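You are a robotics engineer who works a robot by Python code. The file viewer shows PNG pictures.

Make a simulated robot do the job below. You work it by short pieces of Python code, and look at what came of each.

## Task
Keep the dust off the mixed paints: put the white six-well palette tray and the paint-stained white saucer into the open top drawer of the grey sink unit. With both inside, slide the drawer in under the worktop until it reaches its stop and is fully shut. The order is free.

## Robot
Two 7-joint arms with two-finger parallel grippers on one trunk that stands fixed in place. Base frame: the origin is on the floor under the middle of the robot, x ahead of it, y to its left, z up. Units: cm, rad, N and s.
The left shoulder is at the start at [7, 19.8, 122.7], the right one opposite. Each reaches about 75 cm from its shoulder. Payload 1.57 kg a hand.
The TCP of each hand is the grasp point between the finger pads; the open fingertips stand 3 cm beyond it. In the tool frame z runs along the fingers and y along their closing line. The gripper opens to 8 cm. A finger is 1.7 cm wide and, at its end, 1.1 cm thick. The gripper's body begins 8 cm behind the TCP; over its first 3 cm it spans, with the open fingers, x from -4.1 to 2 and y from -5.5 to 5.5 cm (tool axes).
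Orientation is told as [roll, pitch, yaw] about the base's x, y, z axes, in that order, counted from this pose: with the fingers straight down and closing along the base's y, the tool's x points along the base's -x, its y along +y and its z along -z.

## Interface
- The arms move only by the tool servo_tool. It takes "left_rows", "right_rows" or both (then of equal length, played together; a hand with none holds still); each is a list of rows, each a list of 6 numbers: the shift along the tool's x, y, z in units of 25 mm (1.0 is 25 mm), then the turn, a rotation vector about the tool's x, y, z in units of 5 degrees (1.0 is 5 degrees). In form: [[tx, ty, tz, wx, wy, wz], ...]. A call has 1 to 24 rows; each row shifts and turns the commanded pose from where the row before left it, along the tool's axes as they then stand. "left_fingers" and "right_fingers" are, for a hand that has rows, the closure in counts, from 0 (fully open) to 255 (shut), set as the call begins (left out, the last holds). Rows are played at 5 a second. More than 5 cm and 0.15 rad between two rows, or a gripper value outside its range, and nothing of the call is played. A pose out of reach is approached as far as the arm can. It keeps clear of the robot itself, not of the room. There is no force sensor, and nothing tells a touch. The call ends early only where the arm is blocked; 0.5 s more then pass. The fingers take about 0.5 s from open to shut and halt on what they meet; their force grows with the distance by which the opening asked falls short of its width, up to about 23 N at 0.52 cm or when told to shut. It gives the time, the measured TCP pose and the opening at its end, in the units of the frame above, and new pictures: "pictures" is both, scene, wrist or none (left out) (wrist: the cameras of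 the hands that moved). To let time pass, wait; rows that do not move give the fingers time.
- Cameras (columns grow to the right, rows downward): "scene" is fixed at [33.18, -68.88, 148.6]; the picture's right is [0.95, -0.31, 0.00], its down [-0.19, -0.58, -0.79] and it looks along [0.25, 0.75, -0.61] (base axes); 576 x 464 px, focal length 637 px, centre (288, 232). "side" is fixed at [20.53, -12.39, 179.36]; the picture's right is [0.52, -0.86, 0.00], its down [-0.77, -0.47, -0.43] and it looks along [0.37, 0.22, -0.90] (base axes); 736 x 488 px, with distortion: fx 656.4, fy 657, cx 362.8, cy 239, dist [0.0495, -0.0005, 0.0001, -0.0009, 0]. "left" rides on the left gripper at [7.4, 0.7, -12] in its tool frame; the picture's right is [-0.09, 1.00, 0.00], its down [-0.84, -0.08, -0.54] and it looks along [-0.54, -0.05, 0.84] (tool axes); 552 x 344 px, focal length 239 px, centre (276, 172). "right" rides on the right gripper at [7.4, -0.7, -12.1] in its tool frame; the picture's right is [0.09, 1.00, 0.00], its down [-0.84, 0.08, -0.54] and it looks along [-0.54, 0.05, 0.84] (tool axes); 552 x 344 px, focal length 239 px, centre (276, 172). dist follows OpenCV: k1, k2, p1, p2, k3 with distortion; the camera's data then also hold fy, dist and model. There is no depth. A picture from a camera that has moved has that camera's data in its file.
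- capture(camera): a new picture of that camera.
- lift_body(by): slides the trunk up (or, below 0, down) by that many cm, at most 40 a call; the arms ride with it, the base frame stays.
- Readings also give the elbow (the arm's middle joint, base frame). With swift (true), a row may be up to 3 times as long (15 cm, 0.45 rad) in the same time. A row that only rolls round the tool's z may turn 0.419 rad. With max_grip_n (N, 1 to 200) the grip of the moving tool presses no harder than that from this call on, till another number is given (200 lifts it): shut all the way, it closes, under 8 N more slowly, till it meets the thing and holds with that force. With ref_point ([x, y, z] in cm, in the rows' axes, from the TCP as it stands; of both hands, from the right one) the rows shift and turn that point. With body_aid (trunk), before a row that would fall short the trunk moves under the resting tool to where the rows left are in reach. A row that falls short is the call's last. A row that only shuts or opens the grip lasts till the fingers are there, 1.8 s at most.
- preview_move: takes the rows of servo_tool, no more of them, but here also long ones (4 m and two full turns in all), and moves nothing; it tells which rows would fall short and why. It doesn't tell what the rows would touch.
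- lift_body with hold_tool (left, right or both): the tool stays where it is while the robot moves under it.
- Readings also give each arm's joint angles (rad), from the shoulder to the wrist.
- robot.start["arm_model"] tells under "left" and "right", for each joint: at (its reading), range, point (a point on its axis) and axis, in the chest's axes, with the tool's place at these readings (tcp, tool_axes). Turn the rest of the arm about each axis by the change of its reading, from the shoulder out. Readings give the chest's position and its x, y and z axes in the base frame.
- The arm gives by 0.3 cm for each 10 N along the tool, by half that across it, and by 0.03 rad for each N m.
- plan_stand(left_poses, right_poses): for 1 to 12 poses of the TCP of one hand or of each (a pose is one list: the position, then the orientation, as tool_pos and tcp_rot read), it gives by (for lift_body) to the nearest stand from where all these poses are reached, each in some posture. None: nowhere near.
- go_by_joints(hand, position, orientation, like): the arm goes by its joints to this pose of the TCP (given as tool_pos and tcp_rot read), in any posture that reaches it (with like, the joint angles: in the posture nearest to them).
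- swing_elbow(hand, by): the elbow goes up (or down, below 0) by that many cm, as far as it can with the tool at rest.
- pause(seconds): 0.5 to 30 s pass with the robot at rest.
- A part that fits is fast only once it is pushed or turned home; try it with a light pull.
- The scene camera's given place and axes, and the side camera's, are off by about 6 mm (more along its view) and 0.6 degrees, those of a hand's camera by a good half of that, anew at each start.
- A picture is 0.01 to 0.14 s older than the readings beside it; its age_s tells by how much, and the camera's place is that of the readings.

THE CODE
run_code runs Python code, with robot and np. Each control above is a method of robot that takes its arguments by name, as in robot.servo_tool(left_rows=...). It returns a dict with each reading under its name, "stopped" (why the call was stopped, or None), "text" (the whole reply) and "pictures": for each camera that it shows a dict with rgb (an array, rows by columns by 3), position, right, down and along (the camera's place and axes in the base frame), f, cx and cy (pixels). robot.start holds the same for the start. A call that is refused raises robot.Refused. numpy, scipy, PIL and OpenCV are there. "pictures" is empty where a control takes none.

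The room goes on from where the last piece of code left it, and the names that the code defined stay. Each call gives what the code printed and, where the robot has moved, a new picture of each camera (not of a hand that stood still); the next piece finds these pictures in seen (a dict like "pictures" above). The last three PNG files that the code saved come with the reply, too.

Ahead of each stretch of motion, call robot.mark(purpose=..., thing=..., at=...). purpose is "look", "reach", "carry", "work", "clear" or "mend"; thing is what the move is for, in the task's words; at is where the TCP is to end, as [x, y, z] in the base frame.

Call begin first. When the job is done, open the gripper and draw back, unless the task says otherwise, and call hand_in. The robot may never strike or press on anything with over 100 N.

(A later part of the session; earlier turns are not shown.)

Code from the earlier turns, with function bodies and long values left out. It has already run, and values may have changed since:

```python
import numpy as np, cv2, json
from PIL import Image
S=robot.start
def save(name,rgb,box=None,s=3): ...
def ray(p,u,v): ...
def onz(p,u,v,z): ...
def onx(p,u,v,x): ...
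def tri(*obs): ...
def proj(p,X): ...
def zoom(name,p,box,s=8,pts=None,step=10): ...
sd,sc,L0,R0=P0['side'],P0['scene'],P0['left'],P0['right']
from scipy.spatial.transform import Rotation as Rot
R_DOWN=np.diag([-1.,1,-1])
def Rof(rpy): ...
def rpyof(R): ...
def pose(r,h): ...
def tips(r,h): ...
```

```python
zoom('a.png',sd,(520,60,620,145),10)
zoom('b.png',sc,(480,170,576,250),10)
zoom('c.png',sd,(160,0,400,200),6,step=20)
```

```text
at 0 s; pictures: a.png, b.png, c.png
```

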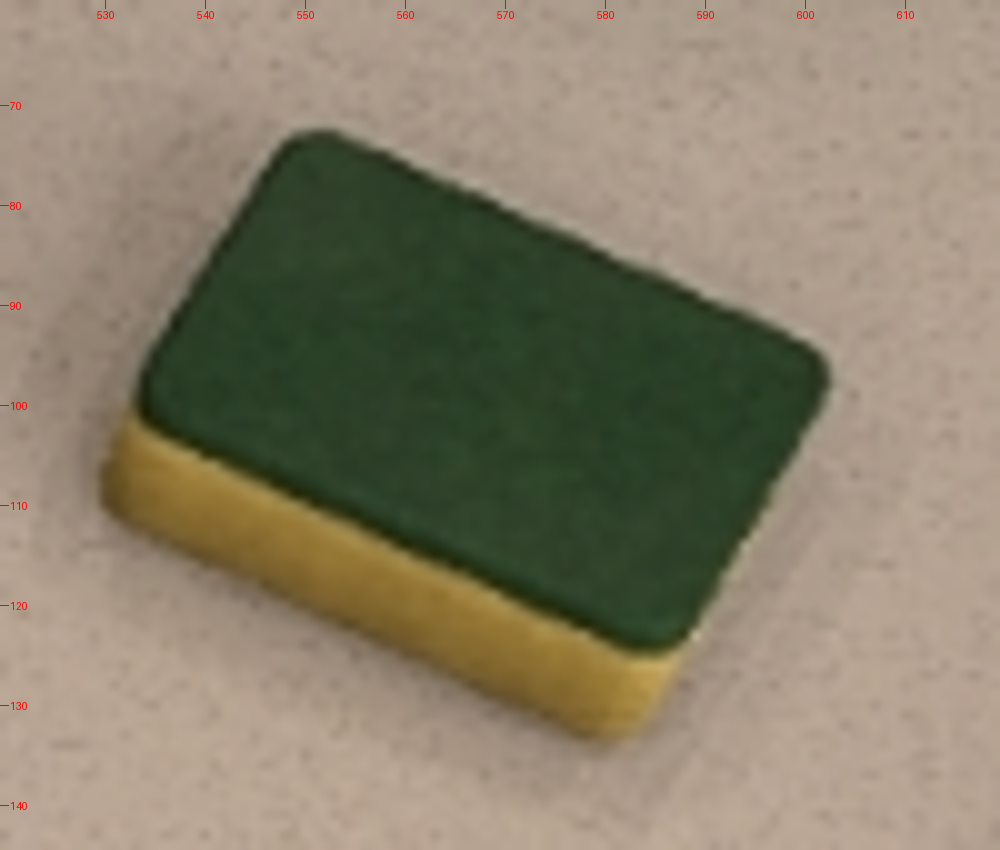

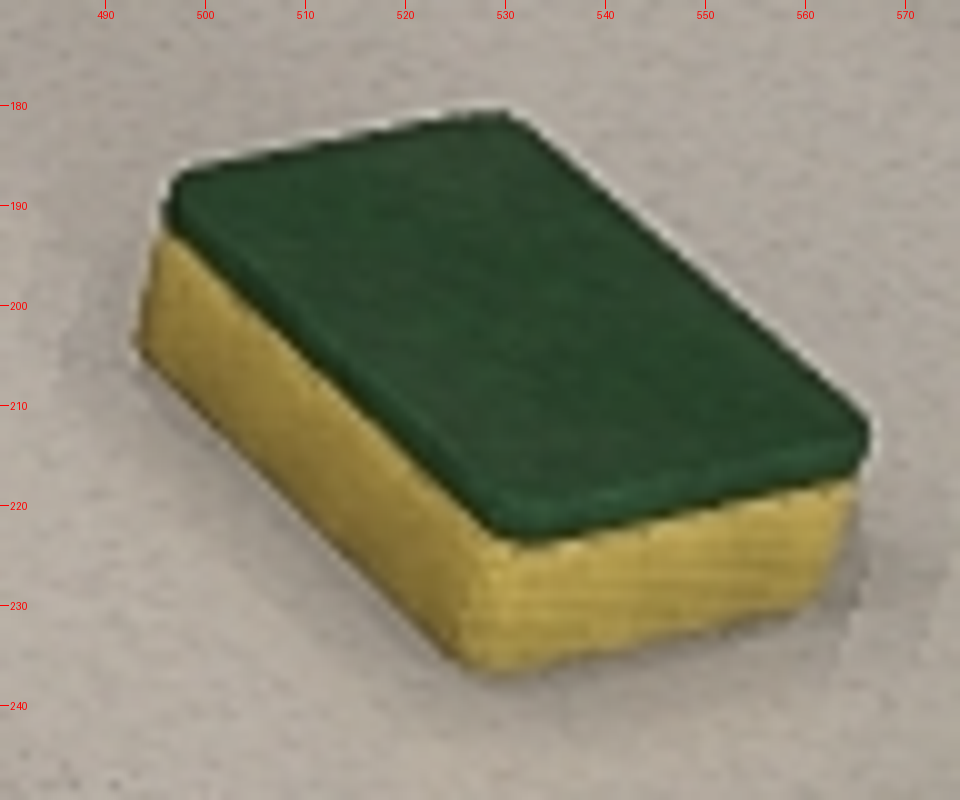

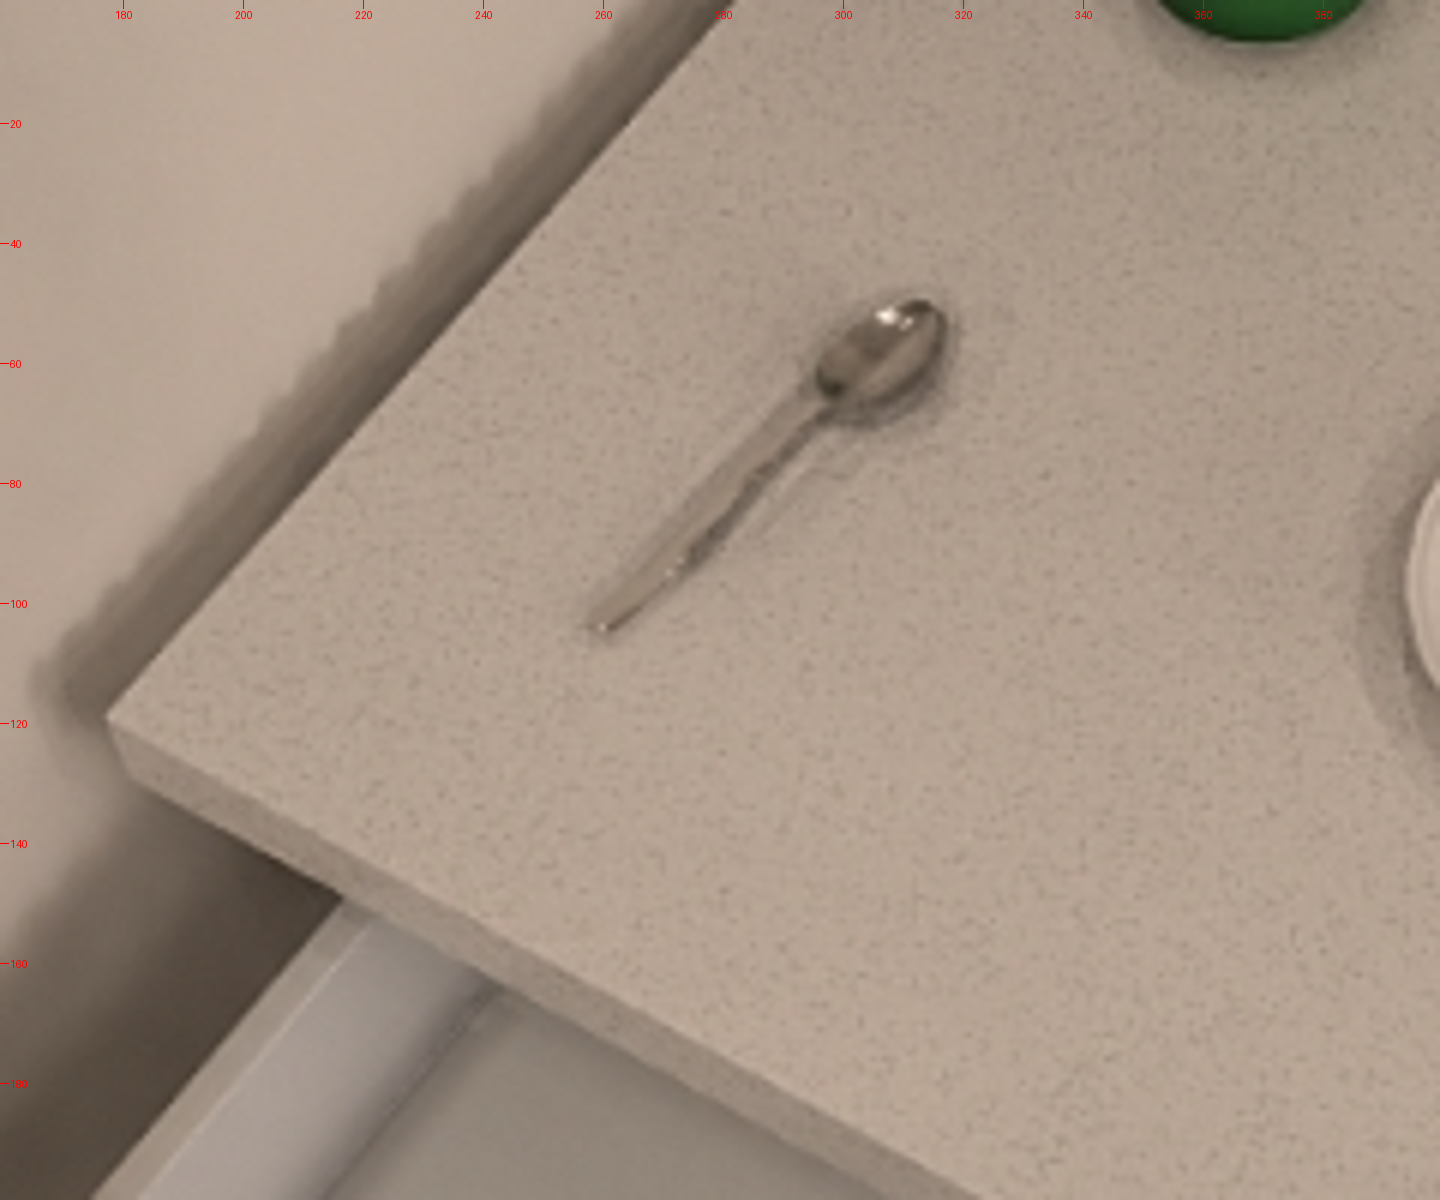

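```python
from scipy.optimize import least_squares
CAMS=['side','scene','left','right']
def corr(p,c):
    q=dict(p);B=np.array([p['right'],p['down'],p['along']],float).T
    U,_,Vt=np.linalg.svd(B);B=U@Vt
    q['position']=np.array(p['position'],float)+B@c[:3]
    B=B@Rot.from_rotvec(c[3:]).as_matrix()
    q['right'],q['down'],q['along']=B.T
    return q
IMG={'sd':('side',sd),'sc':('scene',sc),'L0':('left',L0),'R0':('right',R0)}
PAR={}   # name->initial vector
OBS=[]   # (img,u,v,func(params)->X, sigma)
LIN=[]   # (img,u,v,func->(X,dir),sigma)
CIR=[]   # (img,u,v,func->(centre,r),sigma)
EXTRA=[]
def tie(name,*obs,s=0.7):
    PAR[name]=tri(*[(IMG[i][1],u,v) for i,u,v in obs])[0].astype(float)
    for i,u,v in obs: OBS.append((i,u,v,lambda P,n=name:P[n],s))
def known(i,u,v,r,h,xyz,s=0.8):
    p,R=pose(r,h);X=p+R@np.array(xyz);OBS.append((i,u,v,lambda P,X=X:X,s))
for i,u,v,h,xyz,s in [('sc',312.7,363,'right',(-.8,4,3),1.5),('sc',296,366.7,'right',(.8,4,3),1.5),('sc',349.7,443.8,'right',(-.8,-4.85,2.95),2),('sc',332.5,448.3,'right',(.8,-4.85,2.95),2),
 ('sc',137.3,104,'left',(-.8,-4.85,2.95),1),('sc',127.8,105.5,'left',(.8,-4.85,2.95),1),('sd',161.7,223,'left',(-.8,-4.85,2.95),1.3),('sd',154,232,'left',(.8,-4.85,2.95),1.3),('sd',635,437.7,'right',(.8,4,3),1.3),
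 ('L0',221.3,158,'left',(-.8,-4,3),1),('L0',216.2,137.7,'left',(.8,-4,3),1),('L0',334.5,148,'left',(-.8,4,3),1),('L0',335.2,126.5,'left',(.8,4,3),1),
 ('R0',215.5,143,'right',(-.8,-4,3),1),('R0',214,121.5,'right',(.8,-4,3),1),('R0',331.7,153,'right',(-.8,4,3),1),('R0',336.8,132.3,'right',(.8,4,3),1)]:
    known(i,u,v,S,h,xyz,s)
tie('pFL',('sd',505.3,174.8),('sc',422.5,222.3))
tie('pFR',('sd',594.3,187),('sc',497,266),('L0',37.5,333.3))
tie('pNR',('sd',592,240),('sc',453.7,294))
tie('pNL',('sd',500.7,227.3),('sc',379.7,246.5),('L0',39.3,292.5),('R0',450.5,245))
tie('blue',('sd',547.3,196.8),('sc',446,253),s=.5);tie('pink',('sd',575.5,201.2),('sc',470.5,267.5),s=.5)
tie('s1',('sd',465.5,101),('sc',438.5,172.7),s=.5);tie('s2',('sd',426,83),('sc',417.5,151.8),('R0',513.5,308.5));tie('s3',('sd',472,86.5),('sc',452.5,166),('R0',473,318),s=1)
tie('s4',('sd',438,113.5),('sc',407.5,170.8),('R0',503.5,294.7));tie('s5',('sd',454,109.5),('sc',424,174),('R0',487,301))
tie('dR1',('sd',377.7,442),('sc',133.5,326));tie('dR2',('sd',384.5,432.5),('sc',146,323.5));tie('dR3',('sd',377.3,456.5),('sc',147,395))
tie('dL1',('sd',87.5,259.5),('sc',98.7,142),('L0',347.7,16.5));tie('dL2',('sd',95.5,250.3),('sc',106.8,141.3),('L0',347.3,36))
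tie('wC',('sd',177.3,119),('L0',358,228));tie('wCb',('sd',181,129),('L0',352.8,214.3))
tie('hE',('sd',272,415),('L0',37,15))
tie('post1',('sd',637,408.7),('R0',254,132));tie('post2',('sd',660.5,451),('R0',223,110));tie('gap',('sd',575,462.5),('R0',252,80.5),s=1)
tie('gap2',('sd',469,300.5),('R0',405,157),s=1)
tie('h3',('sc',298.5,399),('R0',411,110));tie('h3e',('sc',284.5,410.5),('R0',409.5,99),s=1);tie('h2e',('sc',285,371),('R0',431,111.5),s=1)
# worktop: front edge (x0 at y=0, yaw, z)
PAR['W']=np.array([60.,0,91.,2.8])
def edge(P,dz=0): 
    x0,a,z,t=P['W'];return np.array([x0,0,z-dz*t]),np.array([-np.sin(a),np.cos(a),0])
for i,u,v in [('sd',177.3,119),('sd',323,199.5),('sd',490,291.5),('sd',530,313.3),('sd',670,390.5),('R0',203,173),('R0',300,180.7),('R0',400,188),('R0',551,199),('L0',358,228),('L0',220,237.7),('L0',90,246),('L0',1,251.5)]:
    LIN.append((i,u,v,lambda P:edge(P),.7))
for i,u,v in [('sd',181,129),('sd',307,199.5),('sd',470,289.7),('sd',660,394.5),('R0',208,162),('R0',338,171.5),('R0',551,188),('L0',352.8,214.3),('L0',200,224.7),('L0',1,238)]:
    LIN.append((i,u,v,lambda P:edge(P,1),.7))
EXTRA.append(lambda P:[(P['dR1'][2]-P['dL1'][2])/.05,(P['dR2'][2]-P['dL2'][2])/.05,(P['dR1'][2]-P['dR2'][2])/.05,(P['dR1'][0]-P['dR3'][0])/.05,(P['dR1'][1]-P['dR3'][1])/.05,
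   ((P['dL1']-P['dR1'])@np.array([np.cos(P['W'][1]),np.sin(P['W'][1]),0]))/.05,(P['wC'][2]-P['W'][2])/.05,(P['pFL'][2]-P['pNL'][2])/.15])
# saucer rim
PAR['rim']=np.array([82.6,11.2,93.5,7.]);PAR['ring']=np.array([92.,3.])
for i,u,v in [('sd',393.7,96),('sd',400,77),('sd',415,65),('sd',438,60.2),('sd',460,64.3),('sd',478,77.5),('sd',486.5,100),('sd',481,119),('sd',466,131.5),('sd',443,136.5),('sd',420,132.3),('sd',401,117.5),
  ('sc',392,139.2),('sc',412,136.7),('sc',432,139),('sc',450,147),('sc',460.5,158),('sc',461,168),('sc',450,178.3),('sc',436,182.8),('sc',420,183.7),('sc',402,180.5),('sc',392,176.7),
  ('R0',466,313),('R0',480,299),('R0',500,289.7),('R0',525,285.5),('R0',545,289),('R0',540,311),('R0',520,321.7),('R0',495,327)]:
    CIR.append((i,u,v,lambda P:(P['rim'][:3],P['rim'][3]),.6))
for i,u,v in [('sd',418,101),('sd',424,90),('sd',439,85.8),('sd',453,91.5),('sd',458.7,104),('sd',452,115.8),('sd',438,118.8),('sd',424,113.3),('sc',397,166),('sc',405,157.2),('sc',425,157.8),('sc',435.5,168),('sc',430,174.3),('sc',416,176)]:
    CIR.append((i,u,v,lambda P:(np.r_[P['rim'][:2],P['ring'][0]],P['ring'][1]),.7))
CC={c:np.zeros(6) for c in CAMS}
def solve(verbose=True):
    global CC
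    names=list(PAR);x0=np.concatenate([CC[c] for c in CAMS]+[PAR[n] for n in names])
    def unpack(x):
        C={c:x[6*k:6*k+6] for k,c in enumerate(CAMS)};P={};k=24
        for n in names: P[n]=x[k:k+len(PAR[n])];k+=len(PAR[n])
        return C,P
    def f(x,tags=None):
        C,P=unpack(x);I={i:corr(p,C[c]) for i,(c,p) in IMG.items()};r=[]
        for c in CAMS:
            k=1 if c in('side','scene') else .6
            r+=list(C[c][:3]/(np.array([.4,.4,.7])*k))+list(C[c][3:]/(.007*k))
        if tags is not None: tags+=['prior']*24
        for i,u,v,fn,s in OBS:
            r+=list((proj(I[i],fn(P))[0]-(u,v))/s)
            if tags is not None: tags+=[(i,u,v)]*2
        for i,u,v,fn,s in LIN:
            X,d=fn(P);o,e=ray(I[i],u,v);n=np.cross(X-o,d);n/=np.linalg.norm(n);r.append(n@e*I[i]['f']/s)
            if tags is not None: tags.append(('lin',i,u,v))
        for i,u,v,fn,s in CIR:
            c,rad=fn(P);X=onz(I[i],u,v,c[2]);d=X-c;d/=np.linalg.norm(d);Y=c+d*rad;t=np.cross(d,[0,0,1]);a,b=proj(I[i],[Y,Y+.01*t]);t=(b-a)/np.linalg.norm(b-a)
            r.append((t[0]*(v-a[1])-t[1]*(u-a[0]))/s)
            if tags is not None: tags.append(('cir',i,u,v))
        for fn in EXTRA: r+=list(fn(P))
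        return np.array(r)
    o=least_squares(f,x0,loss='soft_l1',x_scale='jac',max_nfev=40)
    C,P=unpack(o.x);CC=C;PAR.update(P)
    tags=[];r=f(o.x,tags);sig=np.sqrt(np.diag(np.linalg.pinv(o.jac.T@o.jac)));SC,SP=unpack(sig)
    print('rms',np.sqrt((r**2).mean()).round(2),[(tags[k] if k<len(tags) else 'extra',round(r[k],1)) for k in np.argsort(-abs(r))[:6]])
    for c in CAMS: print(c,C[c][:3].round(2),np.degrees(C[c][3:]).round(2))
    if verbose:
        for n in (names if verbose is True else verbose): print(n,P[n].round(3),SP[n].round(2))
def cam(p,c): return corr(p,CC[c])
solve()
```

```text
rms 0.54 [(('cir', 'R0', 545, 289), np.float64(2.1)), (('L0', 37, 15), np.float64(-1.9)), (('cir', 'R0', 540, 311), np.float64(1.8)), (('sd', 272, 415), np.float64(-1.7)), ('prior', np.float64(1.7)), (('sd', 635, 437.7), np.float64(1.5))]
side [-0.03 -0.28  0.15] [-0.28 -0.43 -0.31]
scene [ 0.28  0.1  -0.09] [-0.05  0.11 -0.04]
left [-0.15 -0.12  0.02] [-0.07 -0.1   0.01]
right [0.05 0.41 0.6 ] [-0.16  0.21 -0.  ]
pFL [76.277 -3.238 92.037] [0.15 0.15 0.19]
pFR [ 81.029 -15.621  92.34 ] [0.16 0.13 0.19]
pNR [ 72.544 -18.834  92.495] [0.17 0.14 0.23]
pNL [67.766 -6.637 92.073] [0.11 0.11 0.15]
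blue [ 76.333 -10.305  91.631] [0.14 0.13 0.2 ]
pink [ 77.843 -14.222  91.717] [0.15 0.13 0.2 ]
s1 [85.498  8.541 91.825] [0.19 0.16 0.23]
s2 [85.36  15.856 91.75 ] [0.21 0.2  0.24]
s3 [88.299  8.856 92.304] [0.28 0.23 0.29]
s4 [81.209 11.278 91.45 ] [0.19 0.19 0.23]
s5 [83.358  9.403 91.45 ] [0.2  0.19 0.23]
dR1 [32.682 -6.76  87.584] [0.08 0.12 0.15]
dR2 [34.297 -6.831 87.58 ] [0.09 0.12 0.15]
dR3 [32.671 -6.778 73.404] [0.09 0.12 0.26]
dL1 [32.658 44.482 87.582] [0.08 0.11 0.16]
dL2 [34.321 44.532 87.57 ] [0.09 0.11 0.16]
wC [58.499 46.888 90.839] [0.17 0.14 0.18]
wCb [58.402 46.909 88.094] [0.25 0.2  0.33]
hE [28.976  8.884 80.714] [0.18 0.22 0.31]
post1 [ 62.811 -39.374  66.96 ] [0.58 0.26 1.41]
post2 [ 62.262 -48.31   55.684] [1.08 0.77 3.09]
gap [ 62.296 -43.8    17.458] [1.16 0.74 4.45]
gap2 [62.627 -7.118 73.248] [0.26 0.21 0.51]
h3 [62.912 12.491 36.63 ] [0.91 2.27 3.28]
h3e [58.854  9.582 38.081] [0.94 2.59 3.85]
h2e [59.673 11.815 47.727] [1.15 3.23 4.22]
W [58.506  0.    90.842  2.96 ] [0.13 0.   0.18 0.1 ]
rim [83.245 12.191 92.842  7.517] [0.15 0.13 0.18 0.04]
ring [91.483  3.295] [0.2  0.04]
at 0 s; pictures: none, as the robot has not moved
```

```python
SD,SC,LL,RR=cam(sd,'side'),cam(sc,'scene'),cam(L0,'left'),cam(R0,'right')
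def ony(p,u,v,y):
    o,d=ray(p,u,v); return o+d*(y-o[1])/d[1]
def line_x(obs):
    # line along x seen in several images -> (y,z)
    A=[];b=[]
    for p,u,v in obs:
        o,d=ray(p,u,v);n=np.cross(d,[1,0,0]);n/=np.linalg.norm(n);A.append(n[1:]);b.append(n@o)
    s=np.linalg.lstsq(np.array(A),np.array(b),rcond=None)[0];return s.round(2),(np.array(A)@s-b).round(2)
print('left floor edge',line_x([(SD,151,276),(SD,195,222.5),(SD,240,165.5),(LL,297,55),(LL,302,200)]))
print('left wall top inner',line_x([(SD,129,264),(SD,153,235),(SD,220,154),(LL,304,52),(LL,310.5,205),(SC,119,164.5),(SC,155,158)]))
print('left wall top outer',line_x([(SD,119.5,264.5),(SD,148,230),(SD,216,150),(LL,312.5,45),(LL,315,205),(SC,113,161),(SC,160,154.5)]))
print('right wall top inner',line_x([(SD,367.5,418),(SD,410,345),(SD,452,277.5),(LL,1,137),(LL,74,233),(SC,155,316),(SC,285,287.5),(RR,467,181),(RR,543,60)]))
print('right floor edge',line_x([(SD,363,411),(SD,406,340),(SD,445,274.5),(LL,23,83),(LL,116,229)]))
print('front wall inner top', onz(SD,363,411,86.),onz(LL,304,52,86.))
print('baseboard', onz(SD,215,356,0),onz(SD,135,455,0),onz(SC,250,386,0),onz(SC,100,426,0))
print('wall corner', line_x([(SD,202,347),(SD,105,478),(SC,100,395.5),(SC,250,357.5),(LL,308,5)]))
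print('worktop left edge',onz(SD,281,0,90.85),onz(SC,490,65,90.85))
print('spoon',onz(SD,259,104,91),onz(SD,316,50,91.5),'mug',onz(SD,369,6,91),'sponge',onz(SD,530,110,91),onz(SD,581,134,91))
print('handle',onz(SD,165,345,80.5),onz(SD,272,415,80.5),onx(SD,191,333,32.68),onx(SD,275,386.5,32.68),onx(SD,178.5,351,29.2))
# rectified top views of the palette
def topview(p,c,ax,z,half=(8,6),s=70):
    a=np.array([ax[0],ax[1],0]);b=np.array([-ax[1],ax[0],0])
    U,V=np.meshgrid(np.arange(-half[0],half[0],1/s),np.arange(half[1],-half[1],-1/s))
    X=np.array([c[0],c[1],z])+U[...,None]*a+V[...,None]*b
    uv=proj(p,X.reshape(-1,3)).reshape(U.shape+(2,)).astype(np.float32)
    im=cv2.remap(np.asarray(p['rgb']).astype(np.uint8),uv[...,0],uv[...,1],cv2.INTER_CUBIC)
    for k in range(-int(half[0]),int(half[0])+1):
        for m in range(-int(half[1]),int(half[1])+1):
            cv2.circle(im,(int((k+half[0])*s),int((half[1]-m)*s)),3 if k==0 or m==0 else 2,(255,0,0),-1)
    return im
PC=np.mean([PAR[n] for n in('pFL','pFR','pNR','pNL')],0);A=(PAR['pFR']+PAR['pNR']-PAR['pFL']-PAR['pNL'])/2;Bv=(PAR['pFL']+PAR['pFR']-PAR['pNL']-PAR['pNR'])/2
print(PC,A,np.linalg.norm(A),Bv,np.linalg.norm(Bv),np.degrees(np.arctan2(Bv[1],Bv[0])),np.degrees(np.arctan2(A[0],-A[1])))
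ax=A[:2]/np.linalg.norm(A[:2])
Image.fromarray(topview(SD,PC,ax,PC[2])).save('a.png');Image.fromarray(topview(SC,PC,ax,PC[2])).save('b.png')
```

```text
left floor edge (array([40.01, 77.15]), array([-0.04, -0.07,  0.11,  0.12, -0.12]))
left wall top inner (array([40.64, 84.29]), array([-0.09, -0.04,  0.06, -0.16,  0.21, -0.05,  0.08]))
left wall top outer (array([41.54, 84.6 ]), array([ 0.01,  0.1 ,  0.04, -0.12,  0.02,  0.06, -0.13]))
right wall top inner (array([-3.11, 84.5 ]), array([-0.51, -0.36, -0.55,  0.59,  0.36,  0.37,  0.32,  0.36,  0.17]))
right floor edge (array([-1.81, 77.24]), array([-0.02, -0.04,  0.06,  0.06, -0.06]))
front wall inner top [35.41078452 -2.72542979 86.        ] [35.54418319 40.30936653 86.        ]
baseboard [40.14505491 48.91817353  0.        ] [ 8.64676511 50.61113274  0.        ] [60.70156416 47.97848286  0.        ] [18.01437814 47.61527535  0.        ]
wall corner (array([49.59, 10.23]), array([ 0.21,  0.1 , -0.17,  0.04, -0.19]))
worktop left edge [88.41475484 47.13925617 90.85      ] [119.7777661   46.71452513  90.85      ]
spoon [67.84758251 37.33380349 91.        ] [81.81095674 35.2885398  91.5       ] mug [95.32428748 32.97371391 91.        ] sponge [89.94078873 -1.05295997 91.        ] [89.91225559 -9.98247815 91.        ]
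handle [28.84630004 29.07607509 80.5       ] [28.7780263   8.95317983 80.5       ] [32.68       27.72230791 78.33961089] [32.68      11.4918509 78.3266343] [29.2        26.81623644 80.25088819]
[ 74.40406945 -11.08228872  92.23622018] [  4.76478891 -12.29011923   0.36299334] 13.186432726787407 [ 8.49817326  3.30584911 -0.09543162] 9.119029244345366 21.256384839533165 21.190945924848744
at 0 s; pictures: a.png, b.png
```

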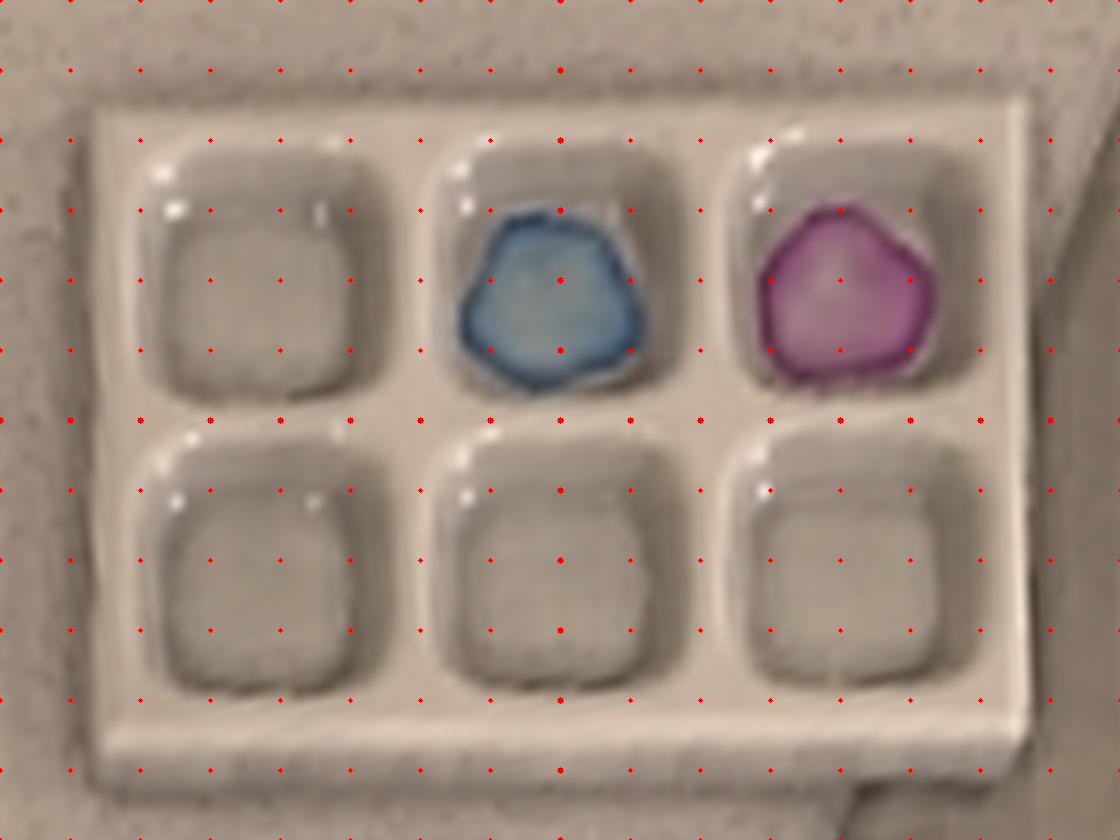

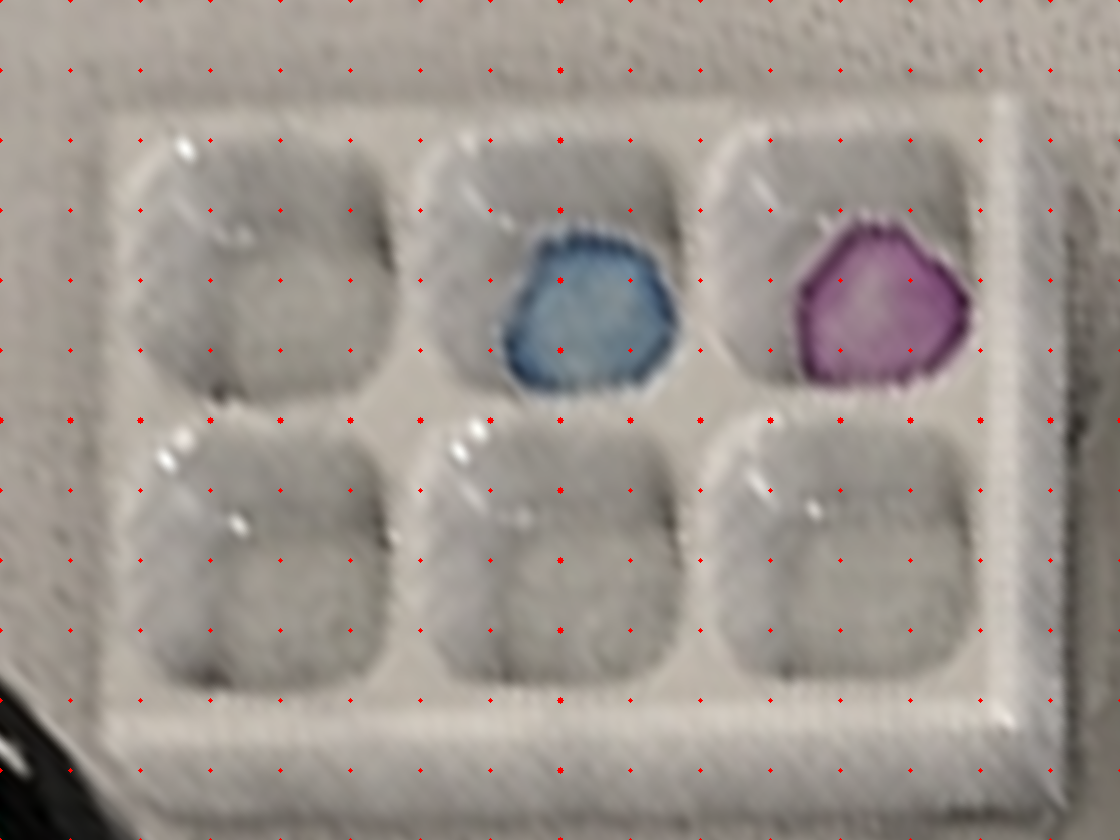

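```python
AM=S['arm_model']
def fk(h,q,cz):
    m=AM[h];Rm=np.eye(3);t=np.zeros(3);pts=[];axs=[]
    for i in range(7):
        p=np.array(m['point'][i]);a=np.array(m['axis'][i]);a=a/np.linalg.norm(a)
        pts.append(Rm@p+t);axs.append(Rm@a)
        Ri=Rot.from_rotvec(a*(q[i]-m['at'][i])).as_matrix()
        t=t+Rm@(p-Ri@p);Rm=Rm@Ri
    o=np.array([.33,-.09,cz]);T=np.array(m['tool_axes']).T
    return Rm@np.array(m['tcp'])+t+o,Rm@T,np.array(pts)+o,np.array(axs)
def ik(h,p,R,cz,q0,elbow=None,w=.02):
    lo,hi=np.array(AM[h]['range']).T;q0=np.clip(q0,lo+1e-3,hi-1e-3)
    def f(q):
        P,Q,pts,_=fk(h,q,cz)
        r=np.r_[P-p,30*Rot.from_matrix(Q@R.T).as_rotvec(),w*(q-q0)]
        if elbow is not None: r=np.r_[r,.02*(pts[3]-elbow)]
        return r
    o=least_squares(f,q0,bounds=(lo,hi));return o.x,np.linalg.norm(o.fun[:6])
def Rpinch(head,th,s):
    # fingers point to heading (deg), th deg below level, closing line in the upright plane; s=+1: tool y up
    h,t=np.radians([head,th]);z=np.array([np.cos(h)*np.cos(t),np.sin(h)*np.cos(t),-np.sin(t)]);y=s*np.array([np.cos(h)*np.sin(t),np.sin(h)*np.sin(t),np.cos(t)])
    return np.array([np.cross(y,z),y,z]).T
def Rtilt(head,tilt): return Rot.from_euler('z',head,degrees=True).as_matrix()@Rot.from_euler('y',-tilt,degrees=True).as_matrix()@R_DOWN
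def rows_from(p0,R0_,poses):
    rows=[];p,R=p0,R0_
    for q,Q in poses:
        rows.append([float(v) for v in np.r_[R.T@(q-p)/2.5,np.degrees(Rot.from_matrix(R.T@Q).as_rotvec())/5]]);p,R=q,Q
    return rows
def show(h,p,R,cz,q0,**k):
    q,e=ik(h,np.array(p,float),R,cz,np.array(q0),**k);pts=fk(h,q,cz)[2];print(q.round(2),'err',round(e,2),'elbow',pts[3].round(1),'wrist',pts[5].round(1));return q
qL,qR=np.array(S['left_joint angles']),np.array(S['right_joint angles'])
for s in(1,-1):
    print('s',s,'tool x',Rpinch(-6,25,s)[:,0].round(2))
    q=show('left',(74.8,13.1,94.3),Rpinch(-6,25,s),112.6,qL,elbow=np.array([25,35,105]))
    q=show('left',(47,17,80.3),Rpinch(-80,35,s),112.6,q,elbow=np.array([25,35,105]))
for tilt in(24,27,30,33):
    R=Rtilt(21.2,tilt);q=show('right',np.array([73.2,-11.55,92])-3*R[:,2],R,112.6,qR)
R=Rtilt(70,30);show('right',np.array([47,27,78.2])-3*R[:,2],R,112.6,q)
for cz in(112.6,122.6):
  for tilt in(10,20,30):
    R=Rtilt(0,tilt);print(cz,tilt,end=' ');show('left',np.array([27.5,19,78.5])-3*R[:,2],R,cz,qL)
    R=Rtilt(20,tilt);print(cz,tilt,end=' R');show('right',np.array([27.5,13,78.5])-3*R[:,2],R,cz,qR)
pL,RL=pose(S,'left')
r=robot.preview_move(left_rows=rows_from(pL,RL,[(np.array([74.8,13.1,94.3]),Rpinch(-6,25,1)),(np.array([60,13.1,100]),Rpinch(-30,25,1)),(np.array([47,17,80.3]),Rpinch(-80,35,1))]))
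print(r)
```

```text
s 1 tool x [0.1  0.99 0.  ]
[ 1.27  0.45 -1.57  1.07  0.26 -0.54 -0.26] err 0.0 elbow [ 29.7  28.1 105.6] wrist [ 55.9  15.1 103.2]
[ 1.37  1.07 -2.18  1.4  -0.13  0.8  -0.55] err 0.0 elbow [ 20.6  40.5 108.4] wrist [44.  33.9 92.4]
s -1 tool x [-0.1  -0.99 -0.  ]
[ 1.26  0.45 -1.56  1.07  0.26 -0.54  2.87] err 0.0 elbow [ 29.6  28.1 105.5] wrist [ 55.9  15.1 103.2]
[ 1.37  1.07 -2.18  1.4  -0.13  0.8   2.59] err 0.0 elbow [ 20.6  40.5 108.4] wrist [44.  33.9 92.3]
[ 1.59  0.03 -1.58  0.4   1.57 -1.13  0.01] err 1.99 elbow [ 32.1 -17.8 113.1] wrist [ 61.8 -15.2 113.6]
[ 1.58  0.03 -1.57  0.4   1.57 -1.09  0.  ] err 1.07 elbow [ 32.1 -17.9 112.9] wrist [ 61.8 -15.6 113.2]
[ 1.57  0.04 -1.56  0.4   1.57 -1.05 -0.01] err 0.17 elbow [ 32.1 -18.1 112.7] wrist [ 61.8 -15.9 112.8]
[ 1.43  0.19 -1.24  0.72  1.18 -1.09  0.13] err 0.0 elbow [ 32.  -22.2 110. ] wrist [ 61.  -16.3 112.1]
[ 1.11 -0.32 -1.54  0.98  1.06 -0.95  0.11] err 0.0 elbow [ 27.6  -9.5 102.7] wrist [42.9 15.7 99. ]
112.6 10 [-0.48 -0.4  -0.27  2.51 -0.51 -1.88 -0.19] err 0.79 elbow [-1.1  9.3 91.3] wrist [ 24.2  18.7 101.9]
112.6 10 R[ 0.84  0.   -1.61  1.99  0.7  -1.81  1.52] err 0.0 elbow [ 25.6 -17.3  95.9] wrist [ 23.6  11.6 102.1]
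112.6 20 [-0.67 -0.4  -0.34  2.51 -0.54 -1.57 -0.14] err 3.26 elbow [-4.9  9.1 93.2] wrist [22.2 17.4 99.6]
112.6 20 R[ 0.77  0.04 -1.71  2.06  0.43 -1.81  1.55] err 0.0 elbow [ 24.3 -18.1  94.4] wrist [ 19.8  10.2 101.1]
112.6 30 [-0.98 -0.4  -0.42  2.51 -0.59 -1.07 -0.07] err 4.49 elbow [-10.3   8.9  98. ] wrist [17.7 15.9 96.3]
112.6 30 R[ 0.71  0.07 -1.82  2.09  0.15 -1.8   1.58] err 0.0 elbow [ 22.9 -19.   93.1] wrist [16.2  8.9 99.3]
122.6 10 [-0.47  0.88 -0.58  2.41  0.19 -1.38  0.96] err 0.0 elbow [  1.4  38.  106.4] wrist [ 23.3  19.  102.1]
122.6 10 R[ 0.64  0.03 -1.7   1.74  0.46 -1.58  1.41] err 0.0 elbow [ 21.8 -17.8 102.4] wrist [ 23.6  11.6 102.1]
122.6 20 [-0.69  0.85 -0.54  2.4  -0.12 -1.18  1.01] err 0.0 elbow [ -2.3  37.5 107.5] wrist [ 19.3  19.  101.1]
122.6 20 R[ 0.57  0.08 -1.78  1.79  0.2  -1.54  1.48] err 0.0 elbow [ 20.3 -19.1 101.3] wrist [ 19.8  10.2 101.1]
122.6 30 [-0.88  0.76 -0.48  2.33 -0.45 -0.94  1.09] err 0.0 elbow [ -6.   36.  108.6] wrist [15.5 19.  99.3]
122.6 30 R[ 0.52  0.12 -1.87  1.78 -0.06 -1.5   1.56] err 0.0 elbow [ 18.8 -20.2 100.4] wrist [16.2  8.9 99.3]
{'stopped': None, 'text': 'every row is in reach', 'every row is in reach': '', 'pictures': {}}
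at 0 s; pictures: scene, side
```

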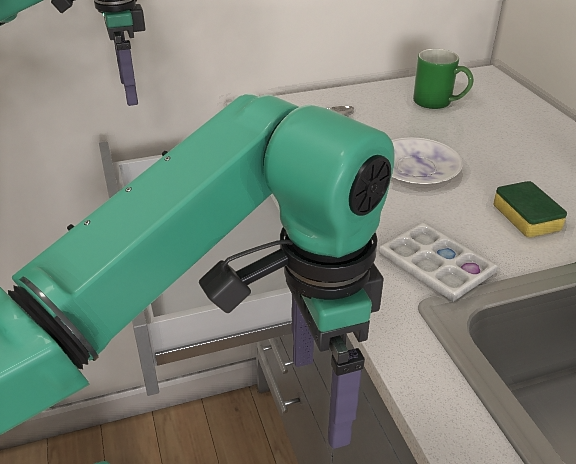

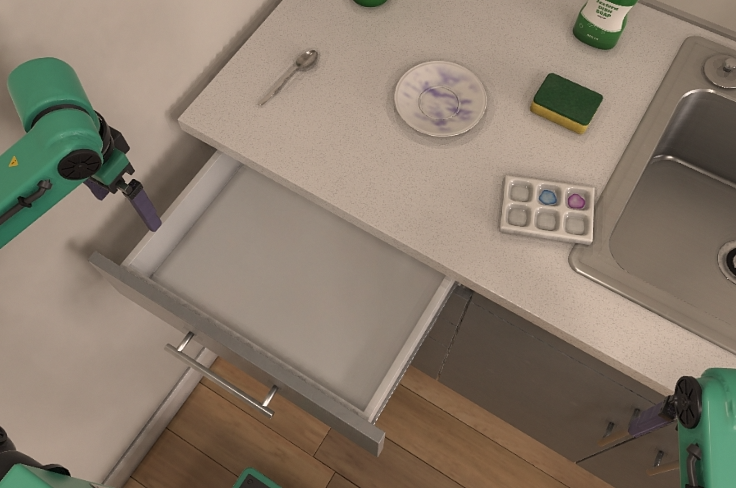

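```python
from scipy.spatial.transform import Slerp
from scipy.interpolate import CubicSpline, PchipInterpolator
CUR=dict(S)
def upd(r):
    CUR.update({k:v for k,v in r.items() if k not in('pictures','text')});return r
def path(p0,R0_,wps,n=None,v=3.0,w=7.0,ease=True):
    ps=[p0]+[np.array(p,float) for p,_ in wps];Rs=Rot.from_matrix([R0_]+[R for _,R in wps])
    seg=[max(np.linalg.norm(ps[i+1]-ps[i])/v,np.degrees((Rs[i].inv()*Rs[i+1]).magnitude())/w,1e-3) for i in range(len(wps))]
    T=np.r_[0,np.cumsum(seg)]
    if n is None: n=int(np.ceil(T[-1]*(1.25 if ease else 1)))+1
    u=np.arange(1,n+1)/n
    if ease:
        g=np.linspace(0,1,1001);vel=np.minimum(1,np.minimum(g,1-g)/.2+.05);c=np.r_[0,np.cumsum((vel[1:]+vel[:-1])/2)];u=np.interp(u,g,c/c[-1])
    t=np.clip(u*T[-1],0,T[-1]);P=PchipInterpolator(T,np.array(ps))(t) if len(wps)>1 else np.outer(1-u,ps[0])+np.outer(u,ps[1])
    return list(zip(P,Slerp(T,Rs)(t).as_matrix()))
def report(h):
    p,R=pose(CUR,h);print(h,'tcp',p,'tip',(p+3*R[:,2]).round(2),'rot',CUR[h+'_tcp_rot'],'w',CUR[h+'_gripper_width'],'q',CUR[h+'_joint angles'],'elbow',CUR[h+'_elbow'],'chest',CUR.get('chest position'),'t',CUR['t'],'stopped',CUR['stopped'])
CMD={h:pose(S,h) for h in('left','right')}
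def plan(h,wps,base=None,**k):
    p,R=base or CMD[h];ps=path(p,R,wps,**k);return rows_from(p,R,ps),ps
def go(h,wps,fingers=None,base=None,pictures='both',extra={},**k):
    rows,ps=plan(h,wps,base,**k)
    assert len(rows)<=24,len(rows)
    pv=robot.preview_move(**{h+'_rows':rows})
    assert 'every row is in reach' in pv['text'],pv['text']
    a={h+'_rows':rows,'pictures':pictures,**extra}
    if fingers is not None: a[h+'_fingers']=int(fingers)
    r=upd(robot.servo_tool(**a));CMD[h]=ps[-1];report(h)
    p,R=pose(r,h);print(' err',(p-ps[-1][0]).round(2),np.degrees(Rot.from_matrix(R@ps[-1][1].T).as_rotvec()).round(2))
    return r
def cnt(w): return int(round(255*(1-w/8)))
HEAD=-20;hv=np.array([np.cos(np.radians(HEAD)),np.sin(np.radians(HEAD)),0])
Rg=Rpinch(HEAD,25,1);SCEN=PAR['rim'][:3].copy()
def tcp_for_lowtip(low,R,w): return np.array(low)+R[:,1]*w/2-3*R[:,2]
low=np.r_[(SCEN-hv*10.5)[:2],90.85+3.2]
pre=tcp_for_lowtip(low,Rg,2.2);print(pre)
robot.mark(purpose='reach',thing='paint-stained white saucer',at=[float(v) for v in pre])
r1=go('left',[(pre+[0,0,9],Rg)],fingers=cnt(2.2),n=20)
```

```text
[71.26035477 16.5527981  96.31479335]
left tcp [ 70.95  16.71 105.55] tip [ 73.51  15.8  104.28] rot [1.133, 0.0, -1.914] w 2.22 q [0.962, 0.663, -1.031, 1.414, 0.611, -0.546, -1.042] elbow [25.1, 33.4, 112.19] chest [0.44, -0.02, 122.76] t 5.0 stopped None
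 err [-0.31  0.16  0.24] [0.03 0.08 0.34]
at 5 s; pictures: scene, left, side
```

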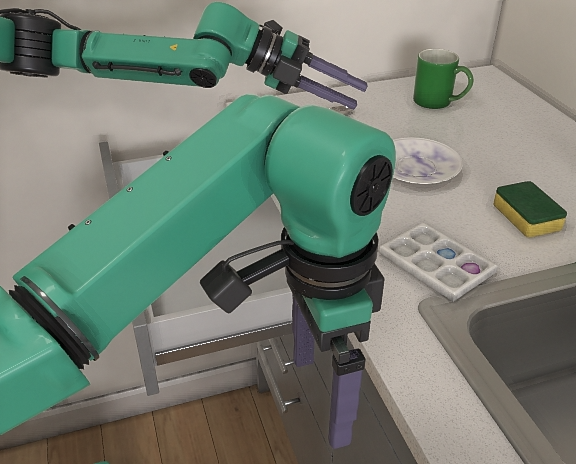

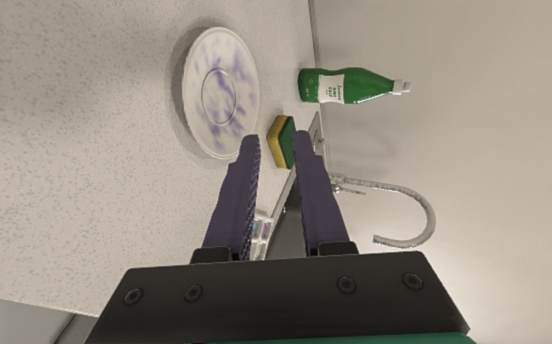

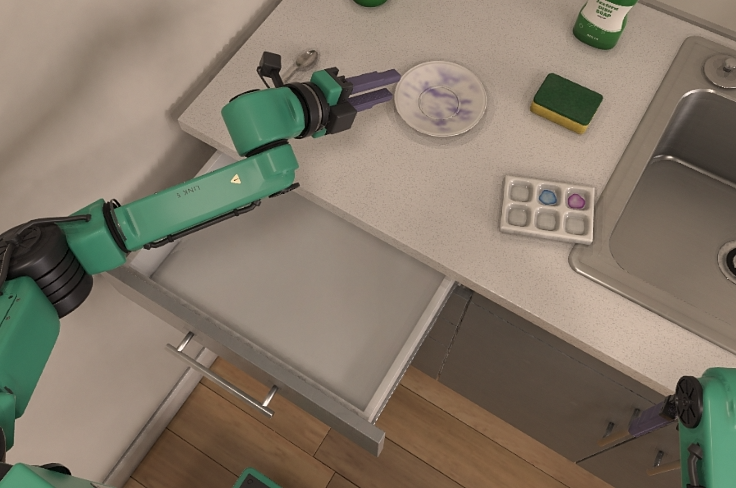

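```python
P1=dict(seen);S1=dict(CUR)
def armpts(h,q,cz):
    p,R,pts,axs=fk(h,q,cz)
    a=axs[4];fe=pts[4]+a*((pts[5]-pts[4])@a)
    return dict(tcp=p,elbow=pts[3],j5=pts[4],fore_end=fe,wrist=pts[5],cam=p+R@[7.4,0,-12],ax6=axs[5])
q=np.array(CUR['left_joint angles'])
print({k:v.round(1) for k,v in armpts('left',q,122.76).items()})
low=np.r_[(SCEN-hv*6)[:2],90.85+1.0];g=tcp_for_lowtip(low,Rg,2.2)
def sim(h,poses,q,cz,every=3):
    for k,(p,R) in enumerate(poses):
        q,e=ik(h,p,R,cz,q)
        if k%every==0 or k==len(poses)-1:
            a=armpts(h,q,cz);print(k,q.round(2),round(e,2),{n:a[n].round(1).tolist() for n in('elbow','j5','fore_end','wrist','cam')})
    return q
q=sim('left',[(pre,Rg),(g,Rg)],q,113.7,1)
Rp=Rpinch(-80,33,1)
q=sim('left',path(g,Rg,[(g+[-2,0,4],Rg),(np.array([48,17,97]),Rpinch(-75,28,1)),(np.array([46,17,80.3]),Rp)],n=24),q,113.7)
zoom('a.png',P1['left'],(150,10,340,200),6,np.r_[proj(cam(P1['left'],'left'),[SCEN+7.517*np.array([np.cos(t),np.sin(t),0]) for t in np.arange(0,6.28,.2)]),proj(cam(P1['left'],'left'),tips(CUR,'left'))])
zoom('b.png',P1['scene'],(170,0,380,130),6,proj(SC,tips(CUR,'left')))
zoom('c.png',P1['side'],(210,40,420,210),6,proj(SD,tips(CUR,'left')))
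```

```text
{'tcp': array([ 70.8,  16.7, 105.9]), 'elbow': array([ 25.2,  33.2, 111.9]), 'j5': array([ 34.2,  30. , 111.1]), 'fore_end': array([ 50.1,  18.9, 112.1]), 'wrist': array([ 52.9,  23.2, 114.7]), 'cam': array([ 63.1,  27.4, 110.9]), 'ax6': array([-0.5, -0.7, -0.5])}
0 [ 0.97  0.64 -1.04  1.38  0.63 -0.53 -1.06] 0.0 {'elbow': [25.6, 32.8, 102.9], 'j5': [34.5, 29.7, 101.9], 'fore_end': [50.6, 18.8, 102.7], 'wrist': [53.4, 23.1, 105.2], 'cam': [63.6, 27.2, 101.4]}
1 [ 1.09  0.43 -1.12  1.    0.77 -0.41 -1.22] 0.0 {'elbow': [28.7, 27.8, 103.9], 'j5': [37.9, 25.8, 102.1], 'fore_end': [55.0, 16.7, 101.2], 'wrist': [57.6, 21.5, 103.0], 'cam': [67.8, 25.7, 99.2]}
0 [ 1.09  0.44 -1.12  1.02  0.76 -0.42 -1.21] 0.0 {'elbow': [28.6, 28.1, 103.9], 'j5': [37.8, 26.0, 102.3], 'fore_end': [54.8, 16.8, 101.6], 'wrist': [57.5, 21.5, 103.4], 'cam': [67.7, 25.7, 99.6]}
3 [ 1.07  0.54 -1.07  1.24  0.69 -0.55 -1.12] 0.0 {'elbow': [27.6, 30.6, 104.2], 'j5': [36.7, 27.6, 103.5], 'fore_end': [52.9, 17.0, 104.7], 'wrist': [55.6, 21.5, 107.0], 'cam': [65.8, 25.7, 103.2]}
6 [ 1.05  0.85 -1.1   1.59  1.17 -0.52 -1.5 ] 0.0 {'elbow': [23.7, 36.8, 105.7], 'j5': [32.6, 33.3, 105.5], 'fore_end': [48.0, 21.7, 106.8], 'wrist': [51.5, 26.2, 107.2], 'cam': [62.3, 27.6, 103.3]}
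9 [ 0.94  1.14 -0.98  1.87  1.71 -0.59 -2.  ] 0.0 {'elbow': [18.1, 41.5, 107.7], 'j5': [27.0, 38.1, 107.8], 'fore_end': [42.4, 26.5, 109.3], 'wrist': [45.8, 30.6, 107.2], 'cam': [56.6, 29.1, 103.2]}
12 [ 0.83  1.31 -0.84  1.95  2.17 -0.79 -2.46] 0.0 {'elbow': [14.5, 43.4, 109.4], 'j5': [23.7, 40.8, 109.6], 'fore_end': [40.1, 30.5, 111.0], 'wrist': [42.5, 33.8, 107.1], 'cam': [52.5, 29.6, 102.9]}
15 [ 0.81  1.3  -0.82  1.88  2.28 -0.97 -2.65] 0.0 {'elbow': [14.7, 43.2, 109.1], 'j5': [24.0, 41.2, 109.3], 'fore_end': [40.9, 31.8, 110.6], 'wrist': [43.0, 34.8, 106.2], 'cam': [52.0, 29.0, 101.9]}
18 [ 0.72  1.24 -0.88  1.82  2.24 -0.94 -2.79] 0.0 {'elbow': [15.0, 42.7, 107.3], 'j5': [24.3, 40.7, 106.0], 'fore_end': [41.3, 31.5, 104.8], 'wrist': [42.6, 34.6, 100.2], 'cam': [51.5, 28.6, 95.6]}
21 [ 0.65  1.12 -0.94  1.66  2.18 -0.93 -2.94] 0.0 {'elbow': [16.2, 41.2, 104.4], 'j5': [25.2, 39.6, 101.7], 'fore_end': [42.3, 31.2, 98.1], 'wrist': [42.8, 34.4, 93.3], 'cam': [51.5, 28.3, 88.5]}
23 [ 0.63  1.08 -0.95  1.61  2.17 -0.94 -2.98] 0.0 {'elbow': [16.5, 40.7, 103.6], 'j5': [25.5, 39.3, 100.6], 'fore_end': [42.6, 31.1, 96.5], 'wrist': [43.0, 34.3, 91.7], 'cam': [51.5, 28.2, 86.8]}
at 5 s; pictures: a.png, b.png, c.png
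```

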